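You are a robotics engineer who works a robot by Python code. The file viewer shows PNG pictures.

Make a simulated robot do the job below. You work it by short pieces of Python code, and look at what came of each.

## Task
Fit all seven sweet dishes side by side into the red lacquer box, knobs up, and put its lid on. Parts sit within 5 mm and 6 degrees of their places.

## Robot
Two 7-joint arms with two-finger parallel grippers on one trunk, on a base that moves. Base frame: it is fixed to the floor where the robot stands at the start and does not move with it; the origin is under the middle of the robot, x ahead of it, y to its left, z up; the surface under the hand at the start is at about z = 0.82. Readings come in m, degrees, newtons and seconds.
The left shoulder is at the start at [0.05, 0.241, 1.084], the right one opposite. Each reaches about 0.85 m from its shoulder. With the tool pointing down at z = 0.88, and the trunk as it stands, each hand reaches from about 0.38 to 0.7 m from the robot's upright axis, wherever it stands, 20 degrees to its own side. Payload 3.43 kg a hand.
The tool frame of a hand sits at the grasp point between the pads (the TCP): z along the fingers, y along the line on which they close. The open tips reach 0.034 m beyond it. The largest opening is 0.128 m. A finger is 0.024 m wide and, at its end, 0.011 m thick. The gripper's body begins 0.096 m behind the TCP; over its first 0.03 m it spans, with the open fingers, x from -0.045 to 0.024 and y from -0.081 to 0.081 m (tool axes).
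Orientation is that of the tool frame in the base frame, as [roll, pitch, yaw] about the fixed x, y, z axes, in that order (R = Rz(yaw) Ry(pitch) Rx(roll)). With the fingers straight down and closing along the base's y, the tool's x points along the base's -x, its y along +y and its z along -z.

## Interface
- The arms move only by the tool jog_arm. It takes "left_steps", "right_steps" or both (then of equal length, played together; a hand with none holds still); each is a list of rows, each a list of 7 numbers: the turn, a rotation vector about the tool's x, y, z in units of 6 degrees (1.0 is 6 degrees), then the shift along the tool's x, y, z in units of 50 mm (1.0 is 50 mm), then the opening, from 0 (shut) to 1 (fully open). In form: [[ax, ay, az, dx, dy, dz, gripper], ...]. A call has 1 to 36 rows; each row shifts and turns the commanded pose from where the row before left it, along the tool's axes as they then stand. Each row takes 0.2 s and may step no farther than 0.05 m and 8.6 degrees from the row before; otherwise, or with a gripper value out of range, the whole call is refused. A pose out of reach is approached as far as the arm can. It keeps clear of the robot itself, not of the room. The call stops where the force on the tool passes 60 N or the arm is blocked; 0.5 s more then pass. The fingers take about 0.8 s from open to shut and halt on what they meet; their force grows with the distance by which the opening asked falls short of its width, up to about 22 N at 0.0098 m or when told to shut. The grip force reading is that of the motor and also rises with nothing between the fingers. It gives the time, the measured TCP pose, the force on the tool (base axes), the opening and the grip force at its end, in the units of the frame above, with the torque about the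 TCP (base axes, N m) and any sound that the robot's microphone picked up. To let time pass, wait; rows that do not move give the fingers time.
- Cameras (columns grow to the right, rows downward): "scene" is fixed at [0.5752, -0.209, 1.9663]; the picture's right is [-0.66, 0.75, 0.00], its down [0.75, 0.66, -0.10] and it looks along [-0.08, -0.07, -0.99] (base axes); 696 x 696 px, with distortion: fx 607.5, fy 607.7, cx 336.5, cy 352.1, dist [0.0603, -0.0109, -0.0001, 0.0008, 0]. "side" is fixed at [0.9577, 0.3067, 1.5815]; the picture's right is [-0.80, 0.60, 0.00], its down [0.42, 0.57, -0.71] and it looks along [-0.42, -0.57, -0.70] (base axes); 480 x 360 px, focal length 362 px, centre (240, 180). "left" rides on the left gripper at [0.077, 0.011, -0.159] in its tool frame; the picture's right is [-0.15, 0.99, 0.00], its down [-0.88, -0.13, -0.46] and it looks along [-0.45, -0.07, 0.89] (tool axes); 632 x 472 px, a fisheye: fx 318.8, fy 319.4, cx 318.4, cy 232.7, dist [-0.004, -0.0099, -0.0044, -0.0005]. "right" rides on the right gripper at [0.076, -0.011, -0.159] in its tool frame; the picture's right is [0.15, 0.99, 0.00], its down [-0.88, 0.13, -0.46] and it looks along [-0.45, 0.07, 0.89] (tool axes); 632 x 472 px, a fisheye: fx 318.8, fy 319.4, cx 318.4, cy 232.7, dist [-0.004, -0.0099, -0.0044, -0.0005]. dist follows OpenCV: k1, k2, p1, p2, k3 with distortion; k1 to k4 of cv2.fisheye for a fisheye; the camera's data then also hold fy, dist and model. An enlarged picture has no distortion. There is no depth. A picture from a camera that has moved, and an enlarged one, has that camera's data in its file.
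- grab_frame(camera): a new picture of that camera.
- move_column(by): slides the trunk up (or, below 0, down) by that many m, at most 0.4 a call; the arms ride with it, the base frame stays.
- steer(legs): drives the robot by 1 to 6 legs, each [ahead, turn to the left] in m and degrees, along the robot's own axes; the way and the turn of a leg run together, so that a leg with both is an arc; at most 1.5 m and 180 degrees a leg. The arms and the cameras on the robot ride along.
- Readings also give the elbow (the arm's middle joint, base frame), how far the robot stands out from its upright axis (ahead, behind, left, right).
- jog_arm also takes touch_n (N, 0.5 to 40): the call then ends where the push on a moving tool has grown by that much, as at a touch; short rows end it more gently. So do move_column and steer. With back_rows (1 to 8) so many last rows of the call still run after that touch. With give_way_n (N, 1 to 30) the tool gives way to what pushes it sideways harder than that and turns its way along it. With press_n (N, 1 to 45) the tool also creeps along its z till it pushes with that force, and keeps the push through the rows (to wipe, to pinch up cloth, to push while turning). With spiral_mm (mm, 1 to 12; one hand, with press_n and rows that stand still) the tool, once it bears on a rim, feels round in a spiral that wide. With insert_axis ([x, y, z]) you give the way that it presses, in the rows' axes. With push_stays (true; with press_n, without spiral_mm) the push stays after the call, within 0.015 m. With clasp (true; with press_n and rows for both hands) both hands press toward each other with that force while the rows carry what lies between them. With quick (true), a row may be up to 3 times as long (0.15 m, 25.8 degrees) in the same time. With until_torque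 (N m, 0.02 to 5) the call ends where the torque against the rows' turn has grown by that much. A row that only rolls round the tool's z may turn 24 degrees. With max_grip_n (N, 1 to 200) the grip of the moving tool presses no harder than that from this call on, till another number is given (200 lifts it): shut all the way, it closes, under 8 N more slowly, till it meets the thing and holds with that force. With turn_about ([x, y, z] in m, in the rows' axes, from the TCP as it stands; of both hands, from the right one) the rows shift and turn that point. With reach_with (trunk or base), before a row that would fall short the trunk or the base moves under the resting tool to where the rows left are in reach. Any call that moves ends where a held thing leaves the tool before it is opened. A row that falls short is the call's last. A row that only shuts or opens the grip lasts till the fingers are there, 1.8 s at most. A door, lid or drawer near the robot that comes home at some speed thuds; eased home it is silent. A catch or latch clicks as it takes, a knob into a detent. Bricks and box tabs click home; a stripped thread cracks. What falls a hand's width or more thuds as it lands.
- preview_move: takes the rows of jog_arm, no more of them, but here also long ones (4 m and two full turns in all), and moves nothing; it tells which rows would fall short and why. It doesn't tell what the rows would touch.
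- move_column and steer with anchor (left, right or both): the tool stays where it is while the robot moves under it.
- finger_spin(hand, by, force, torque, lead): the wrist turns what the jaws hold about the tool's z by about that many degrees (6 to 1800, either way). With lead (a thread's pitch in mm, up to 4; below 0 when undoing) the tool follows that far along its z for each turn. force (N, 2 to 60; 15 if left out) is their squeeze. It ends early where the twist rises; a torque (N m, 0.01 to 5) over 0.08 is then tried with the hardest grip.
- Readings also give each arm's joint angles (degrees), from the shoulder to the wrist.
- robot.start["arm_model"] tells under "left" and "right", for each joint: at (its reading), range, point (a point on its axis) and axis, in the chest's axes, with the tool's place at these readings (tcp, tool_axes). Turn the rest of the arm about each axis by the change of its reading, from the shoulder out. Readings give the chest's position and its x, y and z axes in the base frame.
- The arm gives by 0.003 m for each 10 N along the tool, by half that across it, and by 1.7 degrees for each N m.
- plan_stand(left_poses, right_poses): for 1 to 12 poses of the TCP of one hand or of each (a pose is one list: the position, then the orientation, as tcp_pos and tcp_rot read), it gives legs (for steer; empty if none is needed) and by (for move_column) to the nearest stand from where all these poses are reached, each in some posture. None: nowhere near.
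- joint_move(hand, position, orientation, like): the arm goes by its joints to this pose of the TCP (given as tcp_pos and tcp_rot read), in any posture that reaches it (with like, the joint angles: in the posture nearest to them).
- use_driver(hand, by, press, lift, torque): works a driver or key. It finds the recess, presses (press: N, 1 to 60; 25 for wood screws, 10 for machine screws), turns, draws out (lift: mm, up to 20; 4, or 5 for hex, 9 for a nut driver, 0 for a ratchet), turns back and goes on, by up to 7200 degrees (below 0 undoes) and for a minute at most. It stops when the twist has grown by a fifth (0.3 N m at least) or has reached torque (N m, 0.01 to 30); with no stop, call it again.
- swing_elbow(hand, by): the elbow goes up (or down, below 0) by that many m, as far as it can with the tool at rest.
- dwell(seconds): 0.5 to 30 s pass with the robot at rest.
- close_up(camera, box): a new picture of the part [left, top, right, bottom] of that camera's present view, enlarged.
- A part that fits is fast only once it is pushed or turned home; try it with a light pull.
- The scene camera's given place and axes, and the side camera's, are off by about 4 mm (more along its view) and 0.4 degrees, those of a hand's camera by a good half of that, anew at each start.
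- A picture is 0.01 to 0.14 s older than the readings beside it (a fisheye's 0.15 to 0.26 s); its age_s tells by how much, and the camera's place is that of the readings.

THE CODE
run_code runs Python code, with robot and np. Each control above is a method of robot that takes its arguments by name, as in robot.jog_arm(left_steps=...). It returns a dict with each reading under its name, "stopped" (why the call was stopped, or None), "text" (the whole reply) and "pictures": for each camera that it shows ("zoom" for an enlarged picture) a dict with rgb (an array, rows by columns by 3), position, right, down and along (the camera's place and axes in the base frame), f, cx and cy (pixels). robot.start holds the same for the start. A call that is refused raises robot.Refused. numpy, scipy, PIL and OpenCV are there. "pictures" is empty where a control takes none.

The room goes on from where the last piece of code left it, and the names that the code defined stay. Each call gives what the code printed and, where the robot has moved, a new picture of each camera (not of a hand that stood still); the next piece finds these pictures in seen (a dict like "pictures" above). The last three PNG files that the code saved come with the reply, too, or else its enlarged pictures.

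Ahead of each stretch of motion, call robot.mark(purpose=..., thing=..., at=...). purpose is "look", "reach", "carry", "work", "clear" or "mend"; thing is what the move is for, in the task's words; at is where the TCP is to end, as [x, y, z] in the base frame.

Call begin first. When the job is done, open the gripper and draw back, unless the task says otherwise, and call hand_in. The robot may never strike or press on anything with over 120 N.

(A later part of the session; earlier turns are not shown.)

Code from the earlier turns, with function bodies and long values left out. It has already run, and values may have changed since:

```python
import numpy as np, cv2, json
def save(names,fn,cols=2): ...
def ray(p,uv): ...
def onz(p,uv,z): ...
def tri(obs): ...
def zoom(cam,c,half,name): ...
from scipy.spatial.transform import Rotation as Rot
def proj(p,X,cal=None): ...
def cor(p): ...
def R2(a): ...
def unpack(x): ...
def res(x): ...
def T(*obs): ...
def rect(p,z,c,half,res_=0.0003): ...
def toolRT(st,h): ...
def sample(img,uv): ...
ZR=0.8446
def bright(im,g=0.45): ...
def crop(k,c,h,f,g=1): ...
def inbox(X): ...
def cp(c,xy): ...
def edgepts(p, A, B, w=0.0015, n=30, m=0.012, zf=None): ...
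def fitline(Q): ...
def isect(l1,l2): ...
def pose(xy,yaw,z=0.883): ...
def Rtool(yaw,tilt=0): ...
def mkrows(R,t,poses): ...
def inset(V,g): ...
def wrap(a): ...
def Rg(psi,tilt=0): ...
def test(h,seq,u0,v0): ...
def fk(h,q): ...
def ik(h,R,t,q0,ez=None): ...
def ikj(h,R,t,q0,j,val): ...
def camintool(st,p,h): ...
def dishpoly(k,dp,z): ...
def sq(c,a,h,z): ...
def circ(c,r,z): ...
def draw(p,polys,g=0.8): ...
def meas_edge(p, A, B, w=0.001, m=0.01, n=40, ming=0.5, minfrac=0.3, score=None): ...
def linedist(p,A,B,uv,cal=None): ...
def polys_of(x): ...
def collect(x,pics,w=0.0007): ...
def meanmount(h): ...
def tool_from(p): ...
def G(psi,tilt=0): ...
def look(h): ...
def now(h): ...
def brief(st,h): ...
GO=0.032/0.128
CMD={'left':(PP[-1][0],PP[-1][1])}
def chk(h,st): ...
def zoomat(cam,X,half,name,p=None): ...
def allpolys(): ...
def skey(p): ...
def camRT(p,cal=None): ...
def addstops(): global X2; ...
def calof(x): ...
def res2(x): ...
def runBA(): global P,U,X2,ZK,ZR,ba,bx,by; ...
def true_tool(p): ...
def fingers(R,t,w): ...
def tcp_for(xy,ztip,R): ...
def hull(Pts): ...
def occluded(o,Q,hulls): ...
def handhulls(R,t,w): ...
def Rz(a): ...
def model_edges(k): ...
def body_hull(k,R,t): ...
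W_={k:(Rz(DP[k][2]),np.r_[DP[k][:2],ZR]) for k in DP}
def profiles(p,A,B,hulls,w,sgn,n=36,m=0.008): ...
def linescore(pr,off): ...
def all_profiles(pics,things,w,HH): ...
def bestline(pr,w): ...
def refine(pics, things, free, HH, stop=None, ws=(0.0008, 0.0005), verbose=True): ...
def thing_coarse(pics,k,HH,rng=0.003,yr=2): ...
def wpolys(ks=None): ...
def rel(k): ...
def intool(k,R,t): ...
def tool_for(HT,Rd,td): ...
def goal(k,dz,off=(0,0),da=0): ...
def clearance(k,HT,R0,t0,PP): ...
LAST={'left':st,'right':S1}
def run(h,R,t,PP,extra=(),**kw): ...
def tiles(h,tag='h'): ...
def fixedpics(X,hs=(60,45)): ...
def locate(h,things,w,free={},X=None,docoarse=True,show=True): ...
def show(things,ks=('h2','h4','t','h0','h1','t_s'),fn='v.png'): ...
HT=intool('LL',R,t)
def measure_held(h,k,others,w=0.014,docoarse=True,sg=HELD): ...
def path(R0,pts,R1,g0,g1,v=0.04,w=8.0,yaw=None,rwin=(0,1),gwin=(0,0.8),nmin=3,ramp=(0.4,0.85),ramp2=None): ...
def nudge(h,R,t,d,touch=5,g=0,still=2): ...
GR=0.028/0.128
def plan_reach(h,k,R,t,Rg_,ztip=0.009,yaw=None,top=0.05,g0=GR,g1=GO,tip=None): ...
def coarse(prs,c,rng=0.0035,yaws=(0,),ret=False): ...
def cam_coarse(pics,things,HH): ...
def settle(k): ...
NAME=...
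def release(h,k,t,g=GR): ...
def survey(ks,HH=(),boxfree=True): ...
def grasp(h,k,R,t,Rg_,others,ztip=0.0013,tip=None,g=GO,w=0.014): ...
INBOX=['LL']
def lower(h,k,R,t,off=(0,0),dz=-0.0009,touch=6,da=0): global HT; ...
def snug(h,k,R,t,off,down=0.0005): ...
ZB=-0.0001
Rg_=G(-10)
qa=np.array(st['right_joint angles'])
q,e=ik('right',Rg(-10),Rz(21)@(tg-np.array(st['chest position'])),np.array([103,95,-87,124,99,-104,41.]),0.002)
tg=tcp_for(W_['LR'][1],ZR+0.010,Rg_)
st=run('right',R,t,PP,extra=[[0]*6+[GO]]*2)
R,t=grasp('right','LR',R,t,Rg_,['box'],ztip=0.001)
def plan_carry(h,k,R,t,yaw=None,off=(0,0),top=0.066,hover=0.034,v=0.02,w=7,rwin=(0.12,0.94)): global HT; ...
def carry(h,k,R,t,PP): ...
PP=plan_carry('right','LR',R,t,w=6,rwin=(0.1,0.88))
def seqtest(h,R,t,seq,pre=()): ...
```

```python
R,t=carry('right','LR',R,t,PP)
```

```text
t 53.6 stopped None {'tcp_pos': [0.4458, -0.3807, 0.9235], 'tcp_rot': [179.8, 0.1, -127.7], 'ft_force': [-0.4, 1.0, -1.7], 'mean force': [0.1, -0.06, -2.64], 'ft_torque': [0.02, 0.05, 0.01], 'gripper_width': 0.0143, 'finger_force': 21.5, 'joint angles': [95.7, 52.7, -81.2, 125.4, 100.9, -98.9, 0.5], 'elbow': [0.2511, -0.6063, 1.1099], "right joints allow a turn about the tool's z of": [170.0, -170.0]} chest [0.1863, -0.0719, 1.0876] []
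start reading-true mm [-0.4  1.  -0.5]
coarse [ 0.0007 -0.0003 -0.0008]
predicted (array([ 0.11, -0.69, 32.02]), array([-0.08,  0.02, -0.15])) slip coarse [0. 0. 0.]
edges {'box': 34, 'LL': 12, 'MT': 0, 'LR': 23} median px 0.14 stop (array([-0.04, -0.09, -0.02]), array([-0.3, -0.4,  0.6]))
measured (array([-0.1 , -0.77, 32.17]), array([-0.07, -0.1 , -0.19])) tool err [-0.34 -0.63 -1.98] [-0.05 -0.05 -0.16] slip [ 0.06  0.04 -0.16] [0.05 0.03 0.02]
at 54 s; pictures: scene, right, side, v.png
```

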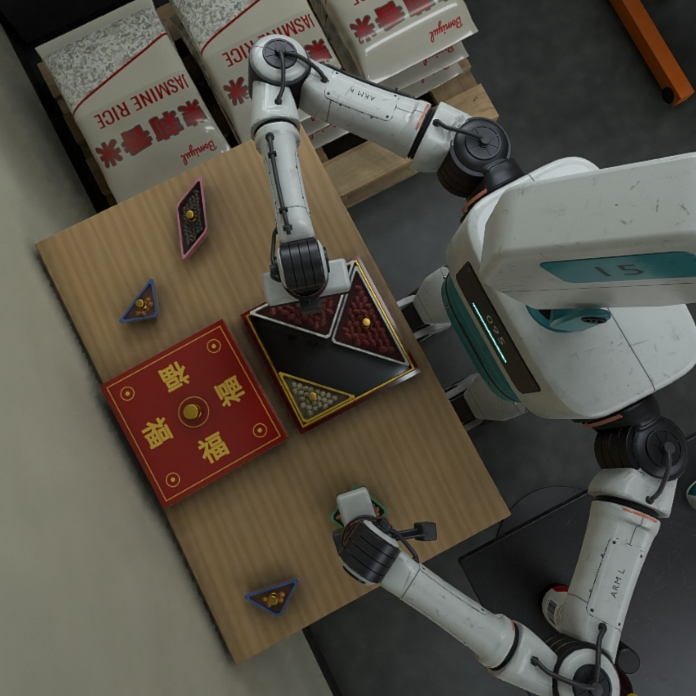

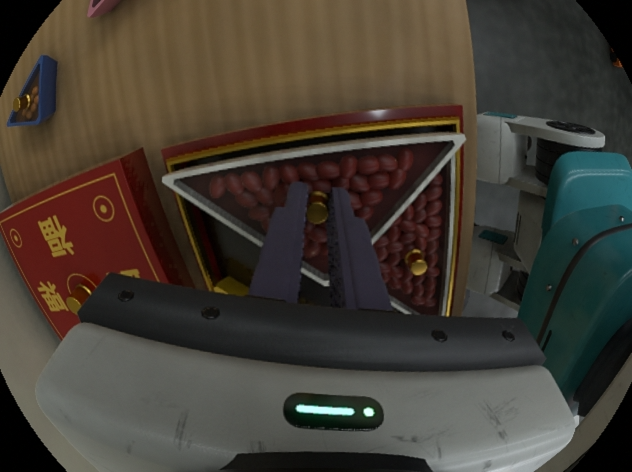

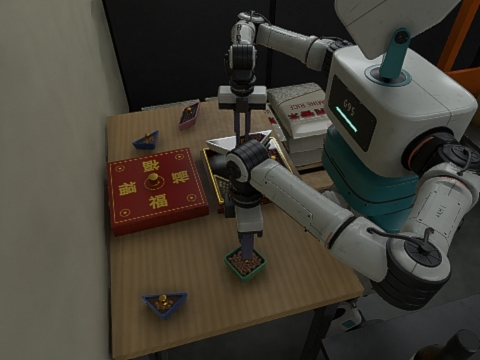

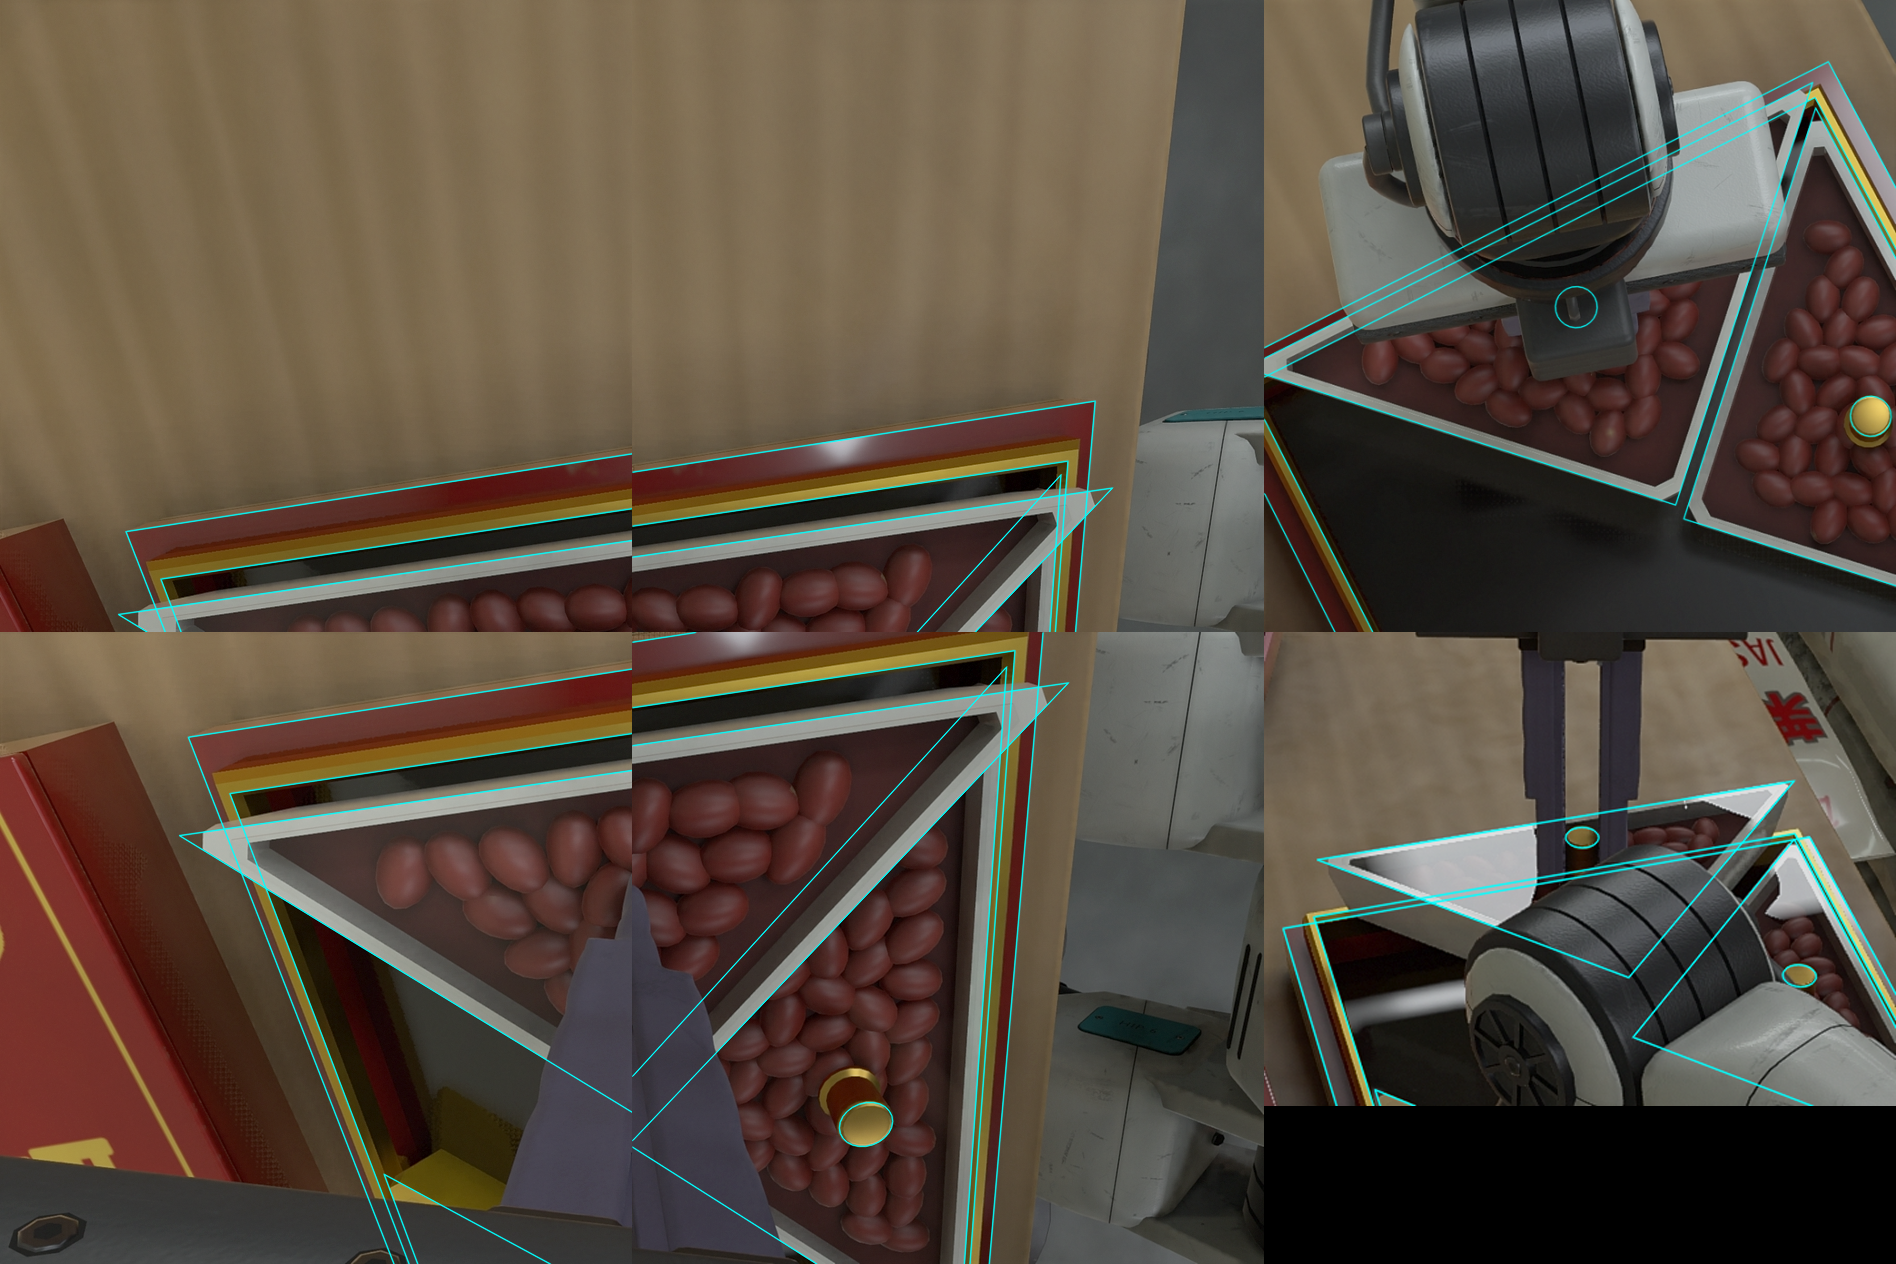

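```python
st=lower('right','LR',R,t,off=(-0.0005,-0.0004),dz=-0.001,touch=8)
R,t=measure_held('right','LR',['box']+INBOX)
```

```text
t 56.0 stopped None {'tcp_pos': [0.4452, -0.3814, 0.8916], 'tcp_rot': [179.7, 0.0, -127.3], 'ft_force': [0.8, 1.1, -2.7], 'mean force': [0.47, 0.86, -2.31], 'ft_torque': [0.05, 0.0, -0.06], 'gripper_width': 0.0143, 'finger_force': 22.2, 'joint angles': [91.8, 53.4, -83.3, 126.6, 96.0, -95.9, -0.1], 'elbow': [0.2485, -0.6077, 1.0929], "right joints allow a turn about the tool's z of": [170.0, -170.0]} chest [0.1863, -0.0719, 1.0876] []
start reading-true mm [0.2 2.1 0.3]
coarse [ 0.0003 -0.0007 -0.    ]
predicted (array([ 0.24, -1.02,  0.12]), array([-0.14,  0.1 ,  0.26])) slip coarse [ 0.    0.   -0.25]
edges {'box': 37, 'LL': 18, 'MT': 4, 'LR': 24} median px 0.16 stop (array([-0.  ,  0.06, -0.03]), array([-0.9, -0.4, -0.3]))
measured (array([ 0.14, -1.05,  0.09]), array([-0.32,  0.07,  0.  ])) tool err [ 0.55 -0.82  1.14] [-0.05  0.16  0.26] slip [0.03 0.06 0.04] [0.06 0.16 0.26]
at 56 s; pictures: scene, right, side, v.png
```

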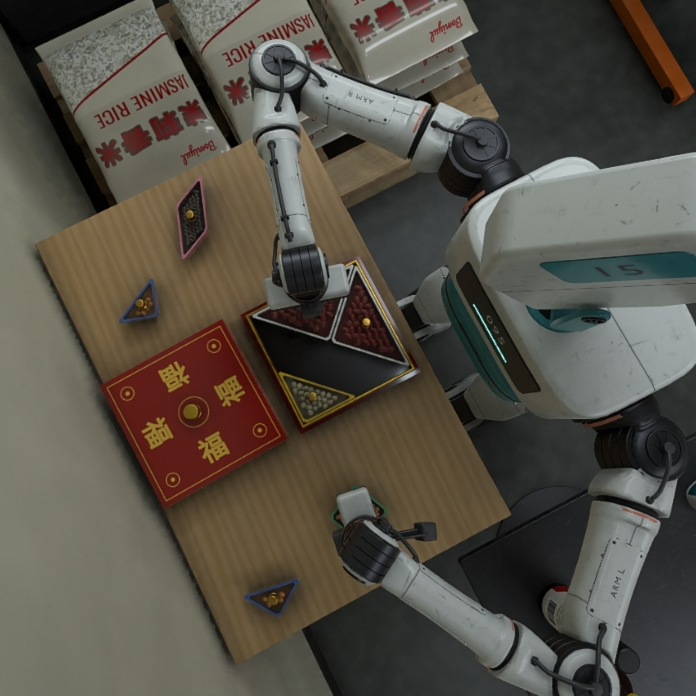

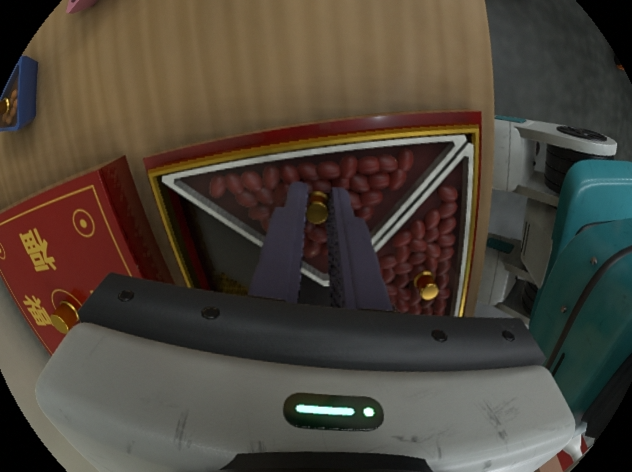

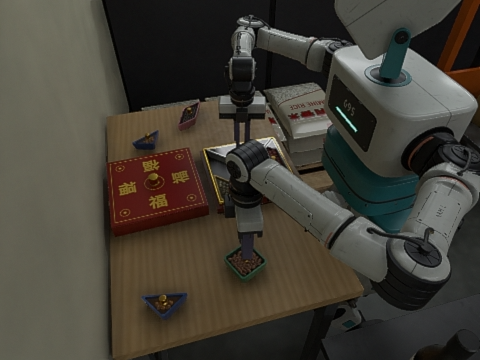

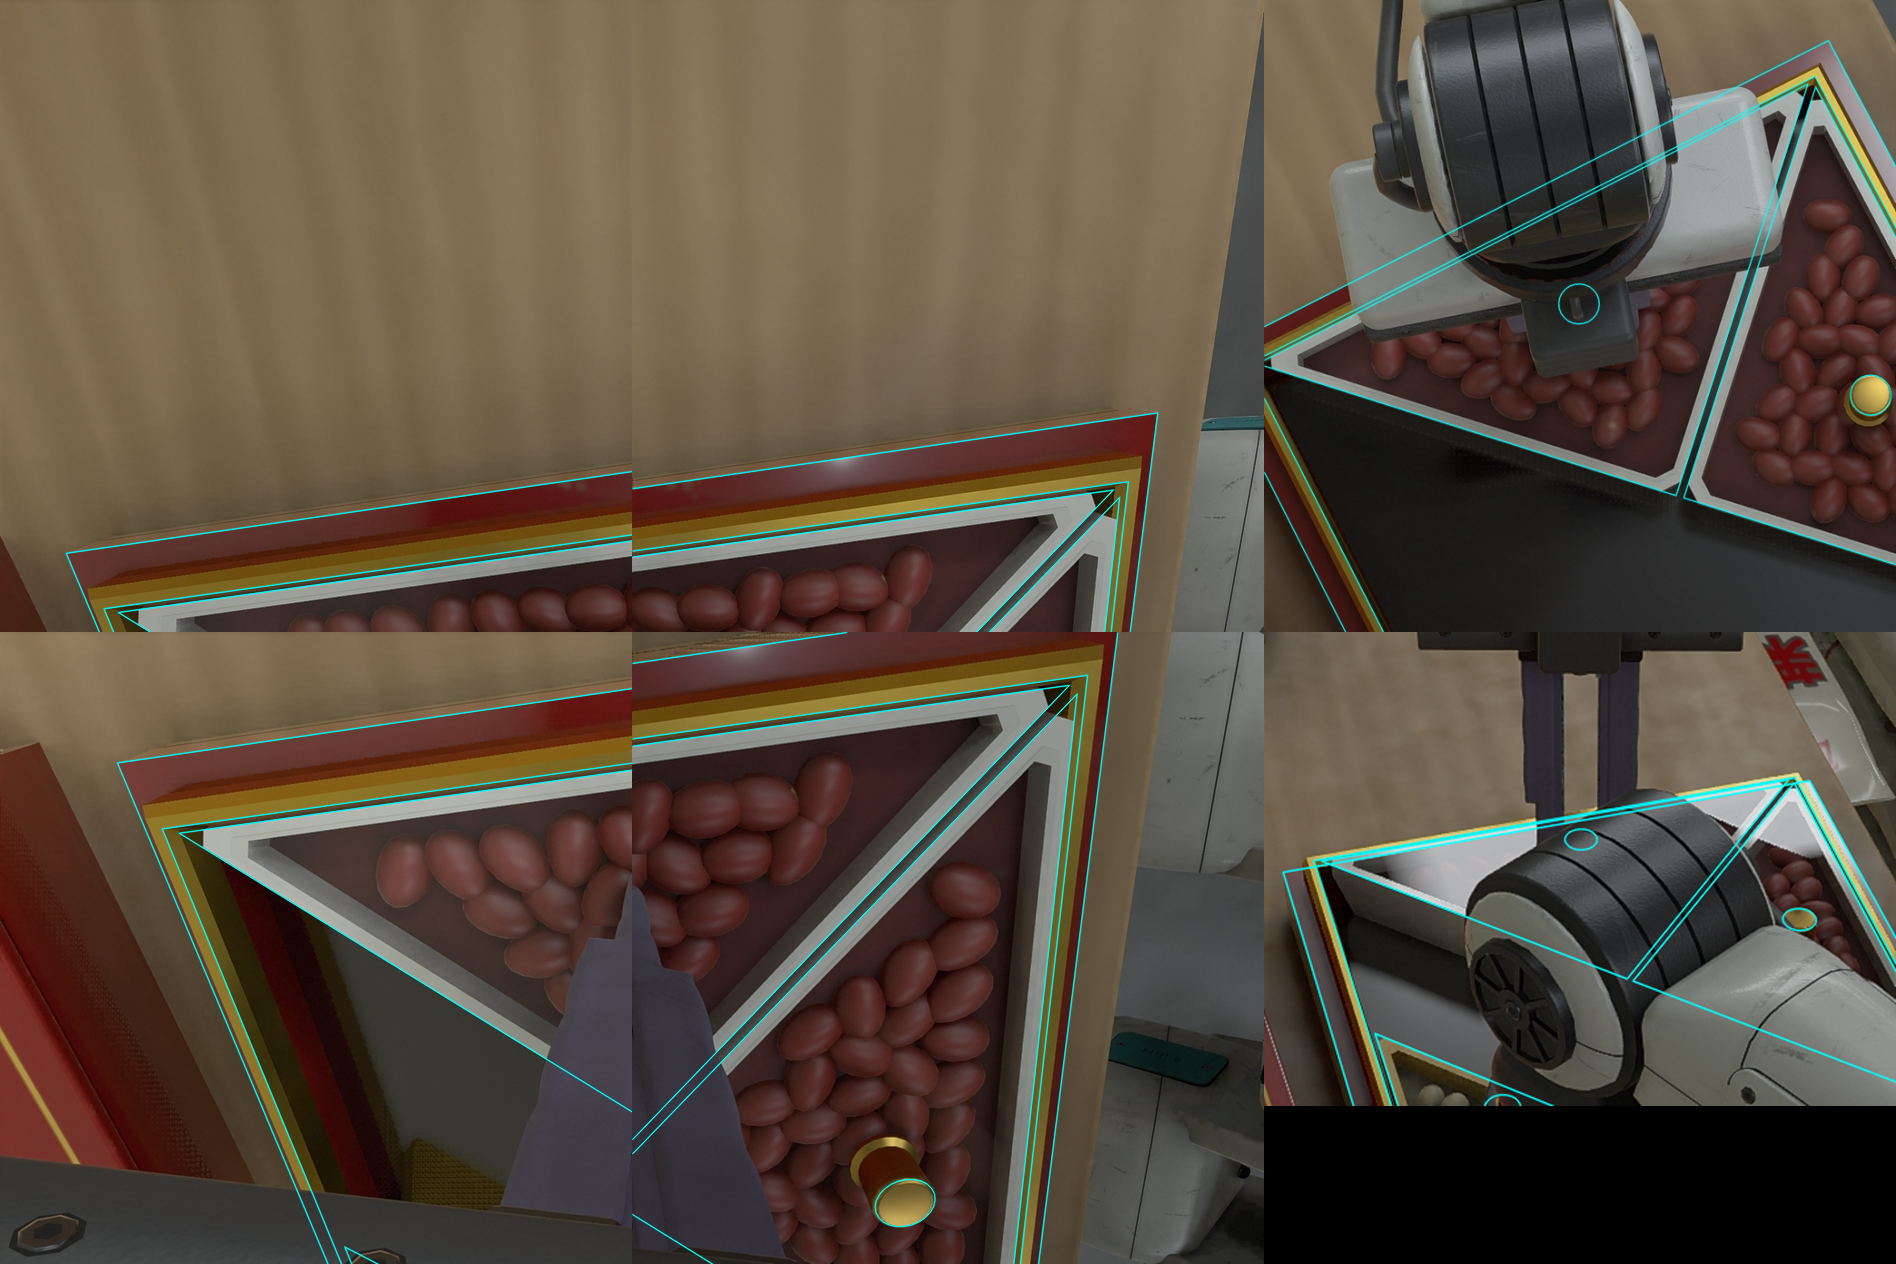

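```python
def release(h,k,t,g=GR,down=0):
    robot.mark(purpose='clear',thing=NAME[k],at=t.tolist())
    st=robot.jog_arm(**{h+'_steps':([[0,0,0,0,0,down/0.05,0]] if down else [])+[[0]*6+[g]]}); LAST['left']=LAST['right']=st; print('opened',st[h+'_gripper_width'],st[h+'_ft_force'],st['stopped']); return t-[0,0,down]
def reach(h,k,R,t,Rg_,others,**kw):
    PP=plan_reach(h,k,R,t,Rg_,**kw)
    robot.mark(purpose='reach',thing=NAME[k],at=(PP[-1][1]-[0,0,.008]).tolist())
    st=run(h,R,t,PP,extra=[[0]*6+[PP[-1][2]]])
    if st['stopped']: raise RuntimeError(st['stopped'])
    return locate(h,[k]+others,PP[-1][2]*0.128,show=False)
settle('LR'); INBOX.append('LR')
release('right','LR',t,down=0.0007)
Rg_=G(50); R,t=reach('right','PA',R,t,Rg_,['SR']); survey(INBOX)
```

```text
opened 0.0283 [0.6, 0.5, 2.3] None
13 every row is in reach
t 59.9 stopped None {'tcp_pos': [0.4664, -0.6607, 0.8907], 'tcp_rot': [-179.8, -0.1, -150.9], 'ft_force': [-1.1, 0.6, -0.4], 'ft_torque': [0.0, 0.01, 0.0], 'gripper_width': 0.0313, 'finger_force': 0.0, 'joint angles': [91.2, 68.3, -84.2, 86.2, 89.7, -97.0, -32.2], 'elbow': [0.1689, -0.6256, 1.0918], "right joints allow a turn about the tool's z of": [200.0, -140.0]} chest [0.1863, -0.0718, 1.0872] []
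start reading-true mm [-0.7  1.8 -0. ]
coarse [-0.0001 -0.0009  0.0022]
edges {'PA': 22, 'SR': 6} median px 0.15 stop (array([-0.03,  0.04, -0.12]), array([-0.7, -0.1, -1.3]))
tool err [-0.93  1.01  0.91] [-0.18  0.05  0.12] PA in tool [-0.0014 -0.0012  0.0467]
edges {'box': 26, 'LL': 23, 'MT': 18, 'LR': 7} median px 0.16 stop 
box moved [-0.02 -0.11] {'LL': (array([-0.83, -0.04]), np.float64(-0.04)), 'MT': (array([-0.18,  0.91]), np.float64(-0.02)), 'LR': (array([ 0.33, -0.89]), np.float64(0.07))}
at 60 s; pictures: scene, right, side, s.png
```

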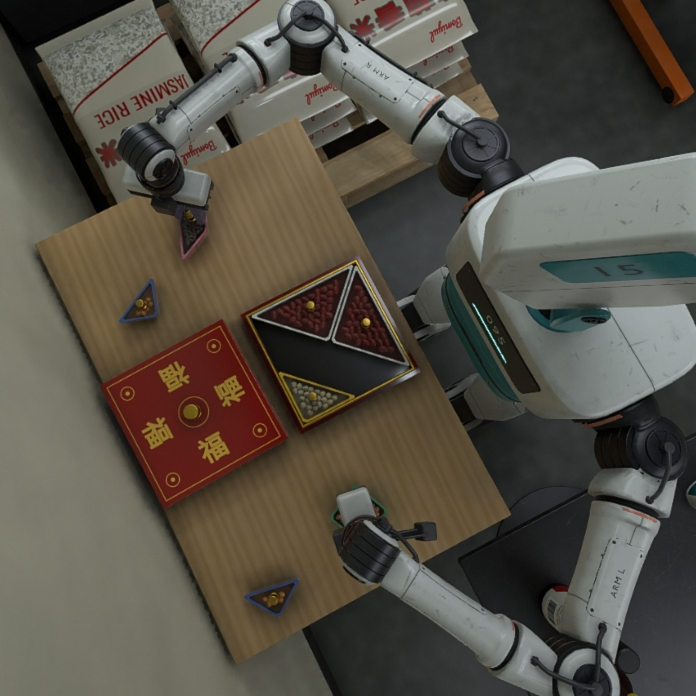

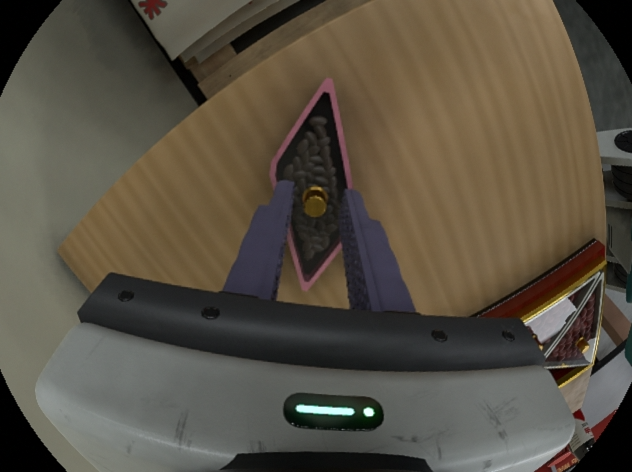

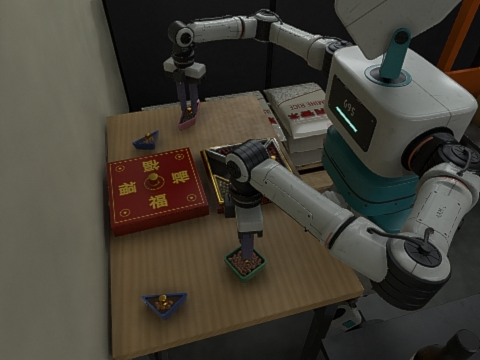

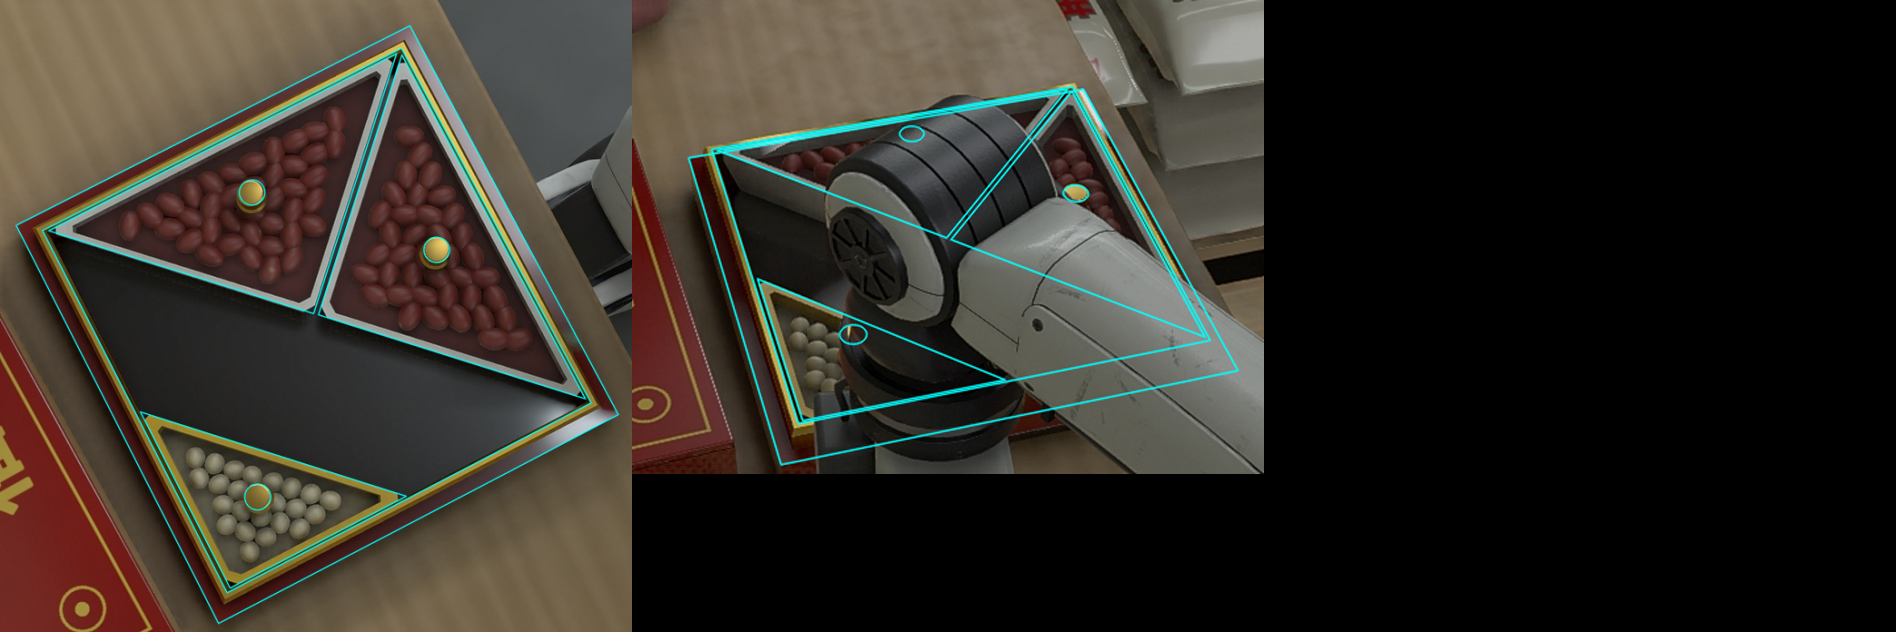

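```python
R,t=grasp('right','PA',R,t,Rg_,['SR'],ztip=0.0017)
PP=plan_carry('right','PA',R,t,off=(-0.0005,0.0004),v=0.026,top=0.072,rwin=(0.1,0.9))
```

```text
t 61.0 stopped None {'tcp_pos': [0.4669, -0.6633, 0.8836], 'tcp_rot': [-179.8, 0.2, -151.4], 'ft_force': [0.2, -0.9, 0.1], 'ft_torque': [-0.01, 0.0, -0.01], 'gripper_width': 0.0313, 'finger_force': 0.1, 'joint angles': [90.2, 68.3, -84.3, 85.6, 89.6, -95.7, -32.4], 'elbow': [0.1727, -0.625, 1.0906], "right joints allow a turn about the tool's z of": [200.0, -140.0]} chest [0.1863, -0.0718, 1.0872] []
start reading-true mm [-0.   2.4 -1. ]
t 62.2 stopped None {'tcp_pos': [0.4668, -0.6632, 0.8836], 'tcp_rot': [-179.9, 0.1, -151.2], 'ft_force': [-0.6, 0.4, 0.0], 'mean force': [-0.03, 0.2, 0.19], 'ft_torque': [-0.02, 0.04, -0.01], 'gripper_width': 0.014, 'finger_force': 22.3, 'joint angles': [90.2, 68.2, -84.3, 85.7, 89.6, -95.7, -32.3], 'elbow': [0.1727, -0.625, 1.0906], "right joints allow a turn about the tool's z of": [200.0, -140.0]} chest [0.1862, -0.0718, 1.0872] []
coarse [ 0.0011 -0.0007 -0.0023]
edges {'PA': 20, 'SR': 6} median px 0.18 stop (array([ 0.  , -0.06, -0.03]), array([-1.7, -0.4,  1.3]))
tool err [ 1.27 -0.18 -1.32] [ 0.03 -0.09 -0.11] PA in tool [0.0002 0.     0.0372]
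moved [ 0.3  -0.69] tips over cover 0.4
27 rows; clearance [60, 60, 59, 58, 56, 60, 68, 77, 64, 47, 39, 40, 41, 41, 28, 28, 28, 27, 27, 26, 25, 24, 27, 19, 18, 11, 8] every row is in reach
at 62 s; pictures: scene, right, side, v.png
```

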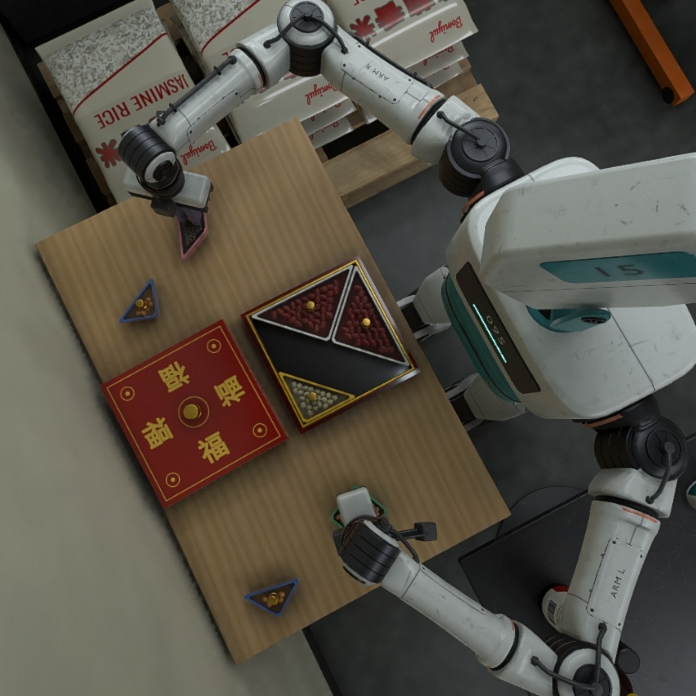

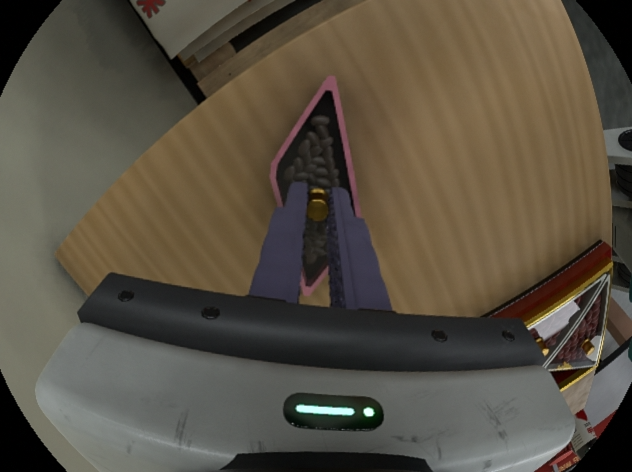

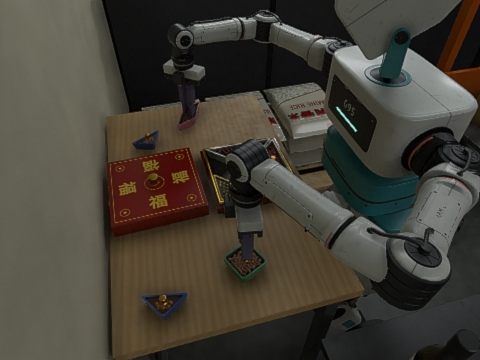

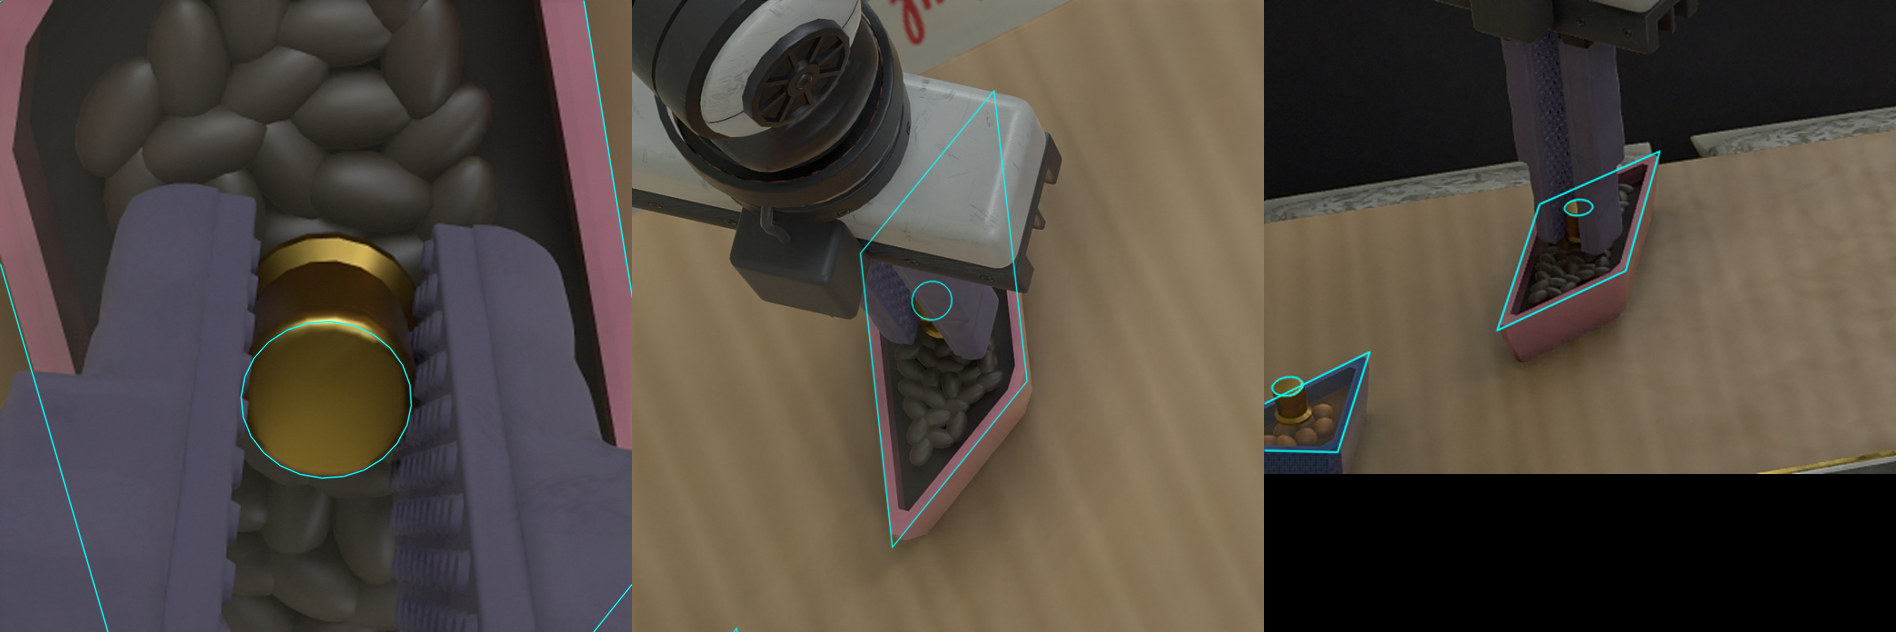

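```python
R,t=carry('right','PA',R,t,PP)
```

```text
t 68.1 stopped None {'tcp_pos': [0.4753, -0.2233, 0.925], 'tcp_rot': [-179.8, 0.4, 138.4], 'ft_force': [0.2, 1.3, -1.3], 'mean force': [-0.04, 0.16, -1.5], 'ft_torque': [0.01, 0.0, 0.01], 'gripper_width': 0.014, 'finger_force': 21.8, 'joint angles': [101.9, 21.7, -86.9, 118.0, 103.0, -91.6, 117.4], 'elbow': [0.3845, -0.51, 1.1476], "right joints allow a turn about the tool's z of": [100.0, -290.0]} chest [0.1863, -0.0718, 1.0877] []
start reading-true mm [-1.8  1.1  1.4]
coarse [ 0.0015 -0.0001 -0.    ]
predicted (array([-1.51,  1.5 , 33.62]), array([-0.13, -0.3 , -0.23])) slip coarse [0. 0. 0.]
edges {'box': 26, 'LL': 22, 'MT': 3, 'LR': 9, 'PA': 19} median px 0.22 stop (array([-0.11, -0.07, -0.06]), array([1.2, 0.6, 0.6]))
measured (array([-1.56,  1.53, 33.35]), array([ 0.01, -0.12, -0.33])) tool err [-0.72  1.61 -0.42] [-0.26 -0.25 -0.22] slip [ 0.01 -0.03  0.22] [-0.08  0.25  0.11]
at 68 s; pictures: scene, right, side, v.png
```

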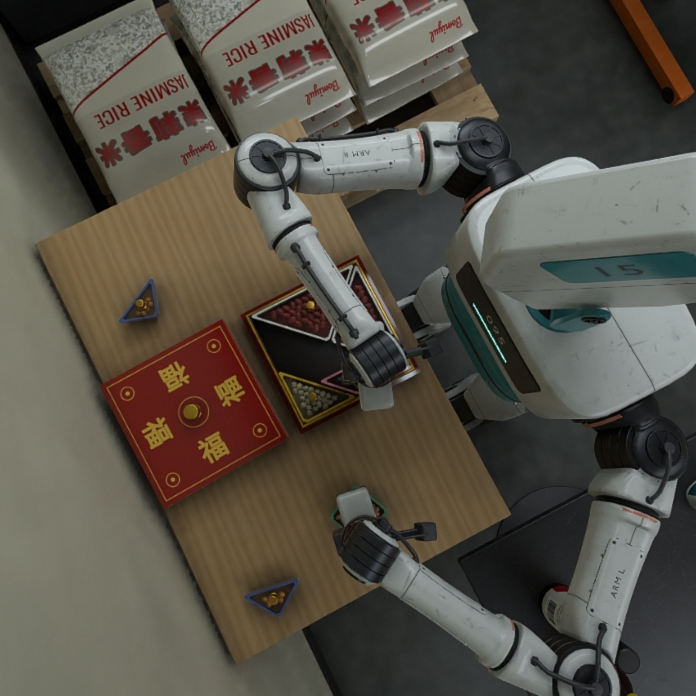

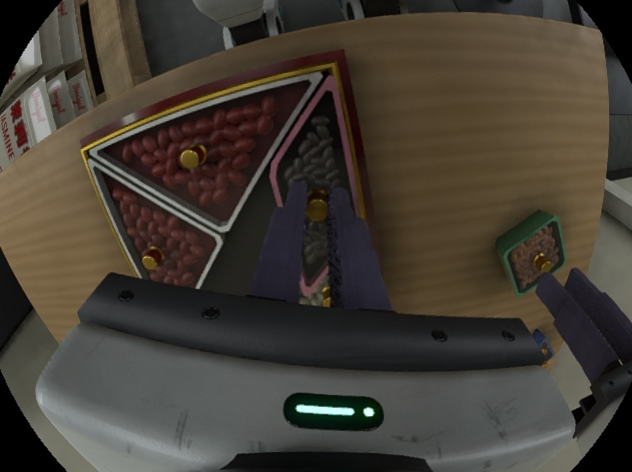

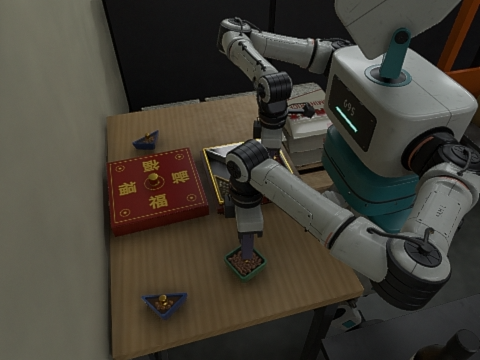

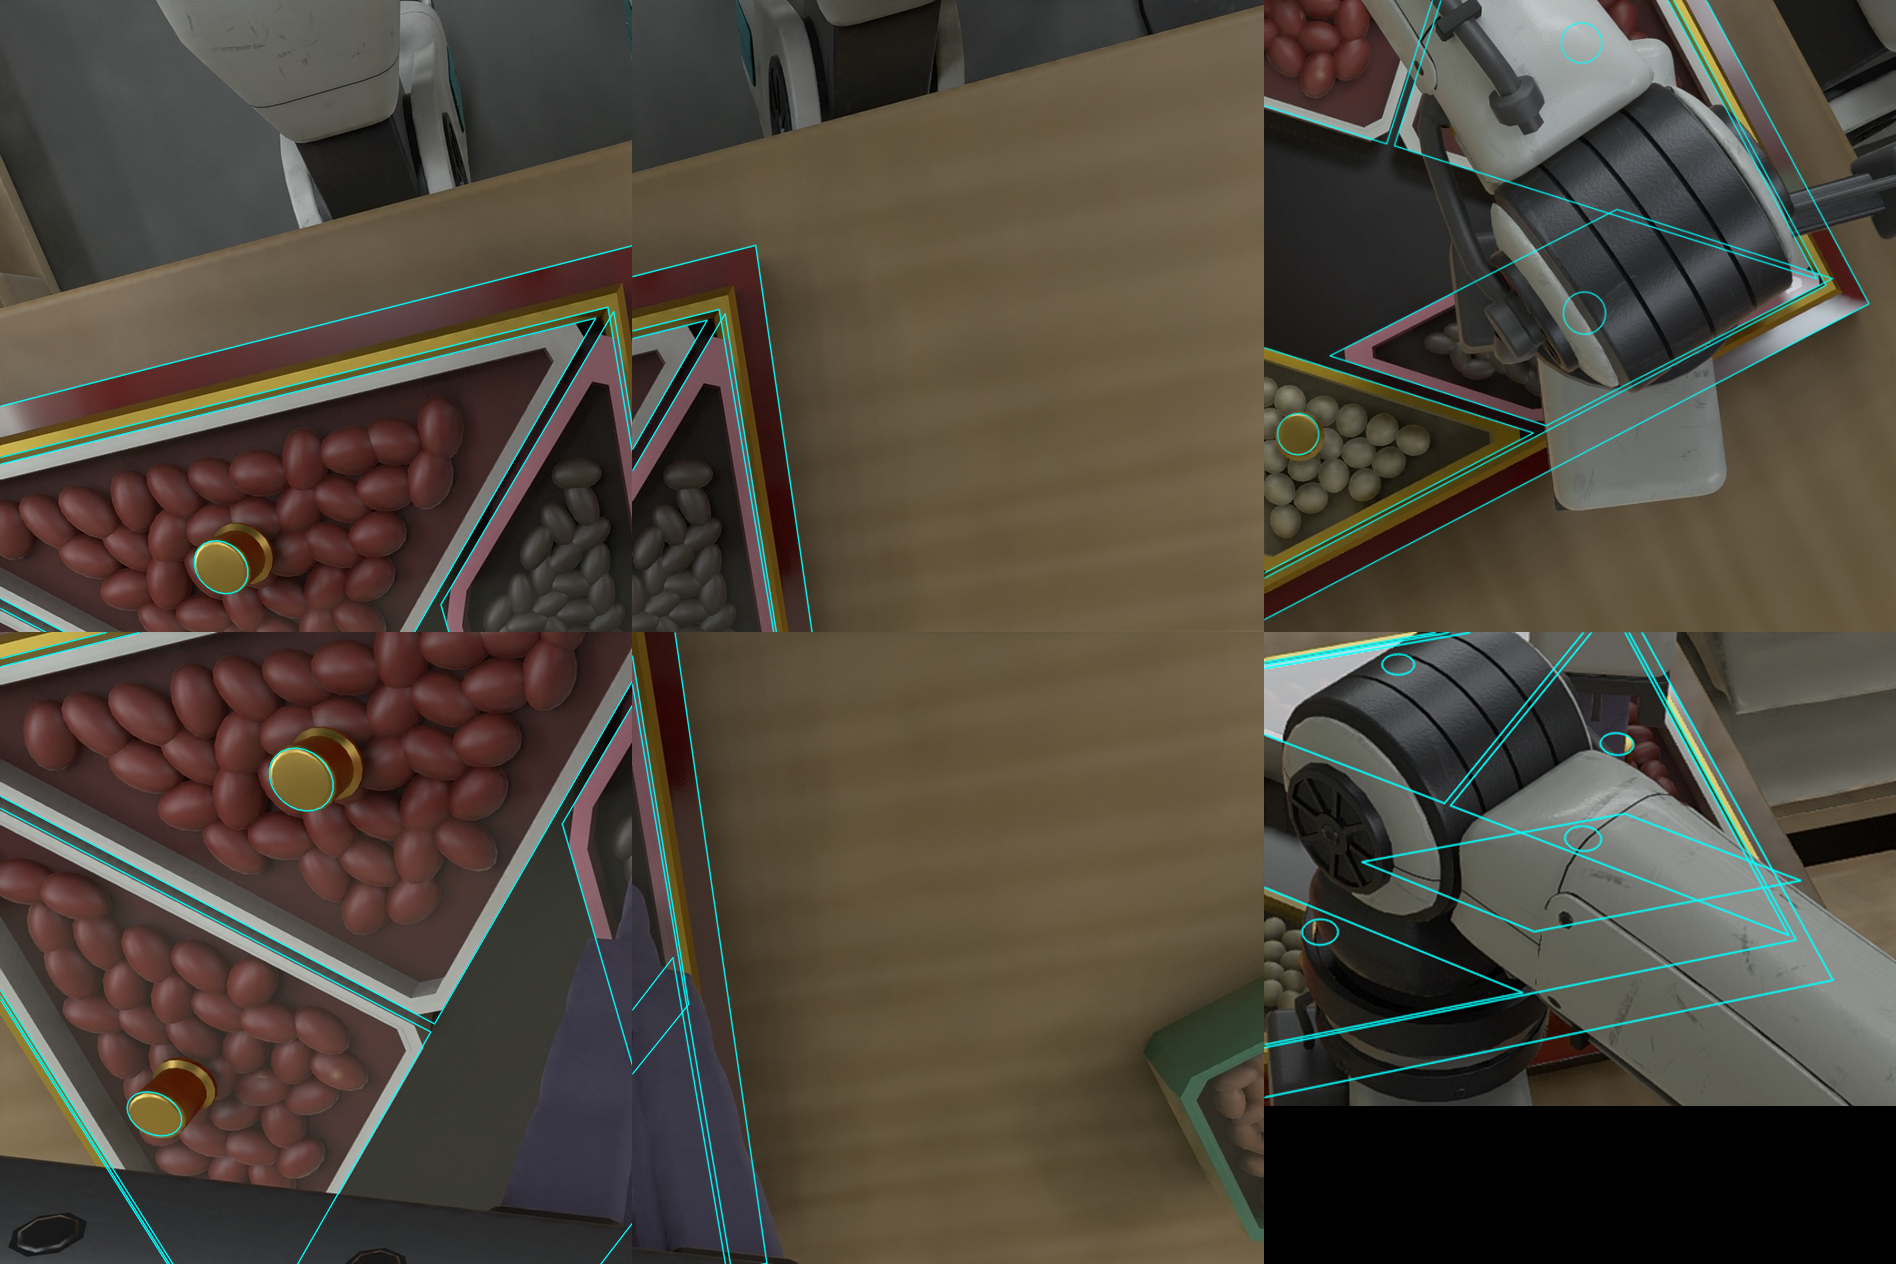

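```python
def lower2(h,k,R,t,off,gain=0.7,**kw):
    m=rel(k); o=m[0][:2]/1000*(1-gain)+np.array(off)*gain
    st=lower(h,k,R,t,off=o,da=m[1][2]*(1-gain),**kw)
    return measure_held(h,k,['box']+INBOX)
R,t=lower2('right','PA',R,t,(-0.0005,0.0004),dz=-0.0006,touch=8)
```

```text
t 70.5 stopped None {'tcp_pos': [0.477, -0.2245, 0.8898], 'tcp_rot': [-179.9, 0.2, 138.9], 'ft_force': [-0.8, -0.1, -0.1], 'mean force': [0.68, -0.3, 0.45], 'ft_torque': [0.03, 0.08, 0.02], 'gripper_width': 0.014, 'finger_force': 22.0, 'joint angles': [98.4, 21.9, -90.1, 118.8, 98.2, -89.1, 117.0], 'elbow': [0.3854, -0.5092, 1.13], "right joints allow a turn about the tool's z of": [100.0, -290.0]} chest [0.1863, -0.0719, 1.0877] []
start reading-true mm [-1.1 -0.6  1.2]
coarse [-0.0003 -0.0007 -0.0015]
predicted (array([0.12, 0.77, 0.05]), array([0.1 , 0.11, 0.25])) slip coarse [0. 0. 0.]
edges {'box': 25, 'LL': 22, 'MT': 4, 'LR': 6, 'PA': 20} median px 0.21 stop (array([-0.01, -0.03, -0.09]), array([-0.5, -0.6,  1.1]))
measured (array([0.15, 0.78, 0.26]), array([0.07, 0.25, 0.22])) tool err [ 0.97 -0.38  0.6 ] [0.12 0.13 0.35] slip [-0.03  0.01 -0.25] [0.05 0.14 0.03]
at 71 s; pictures: scene, right, side, v.png
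```

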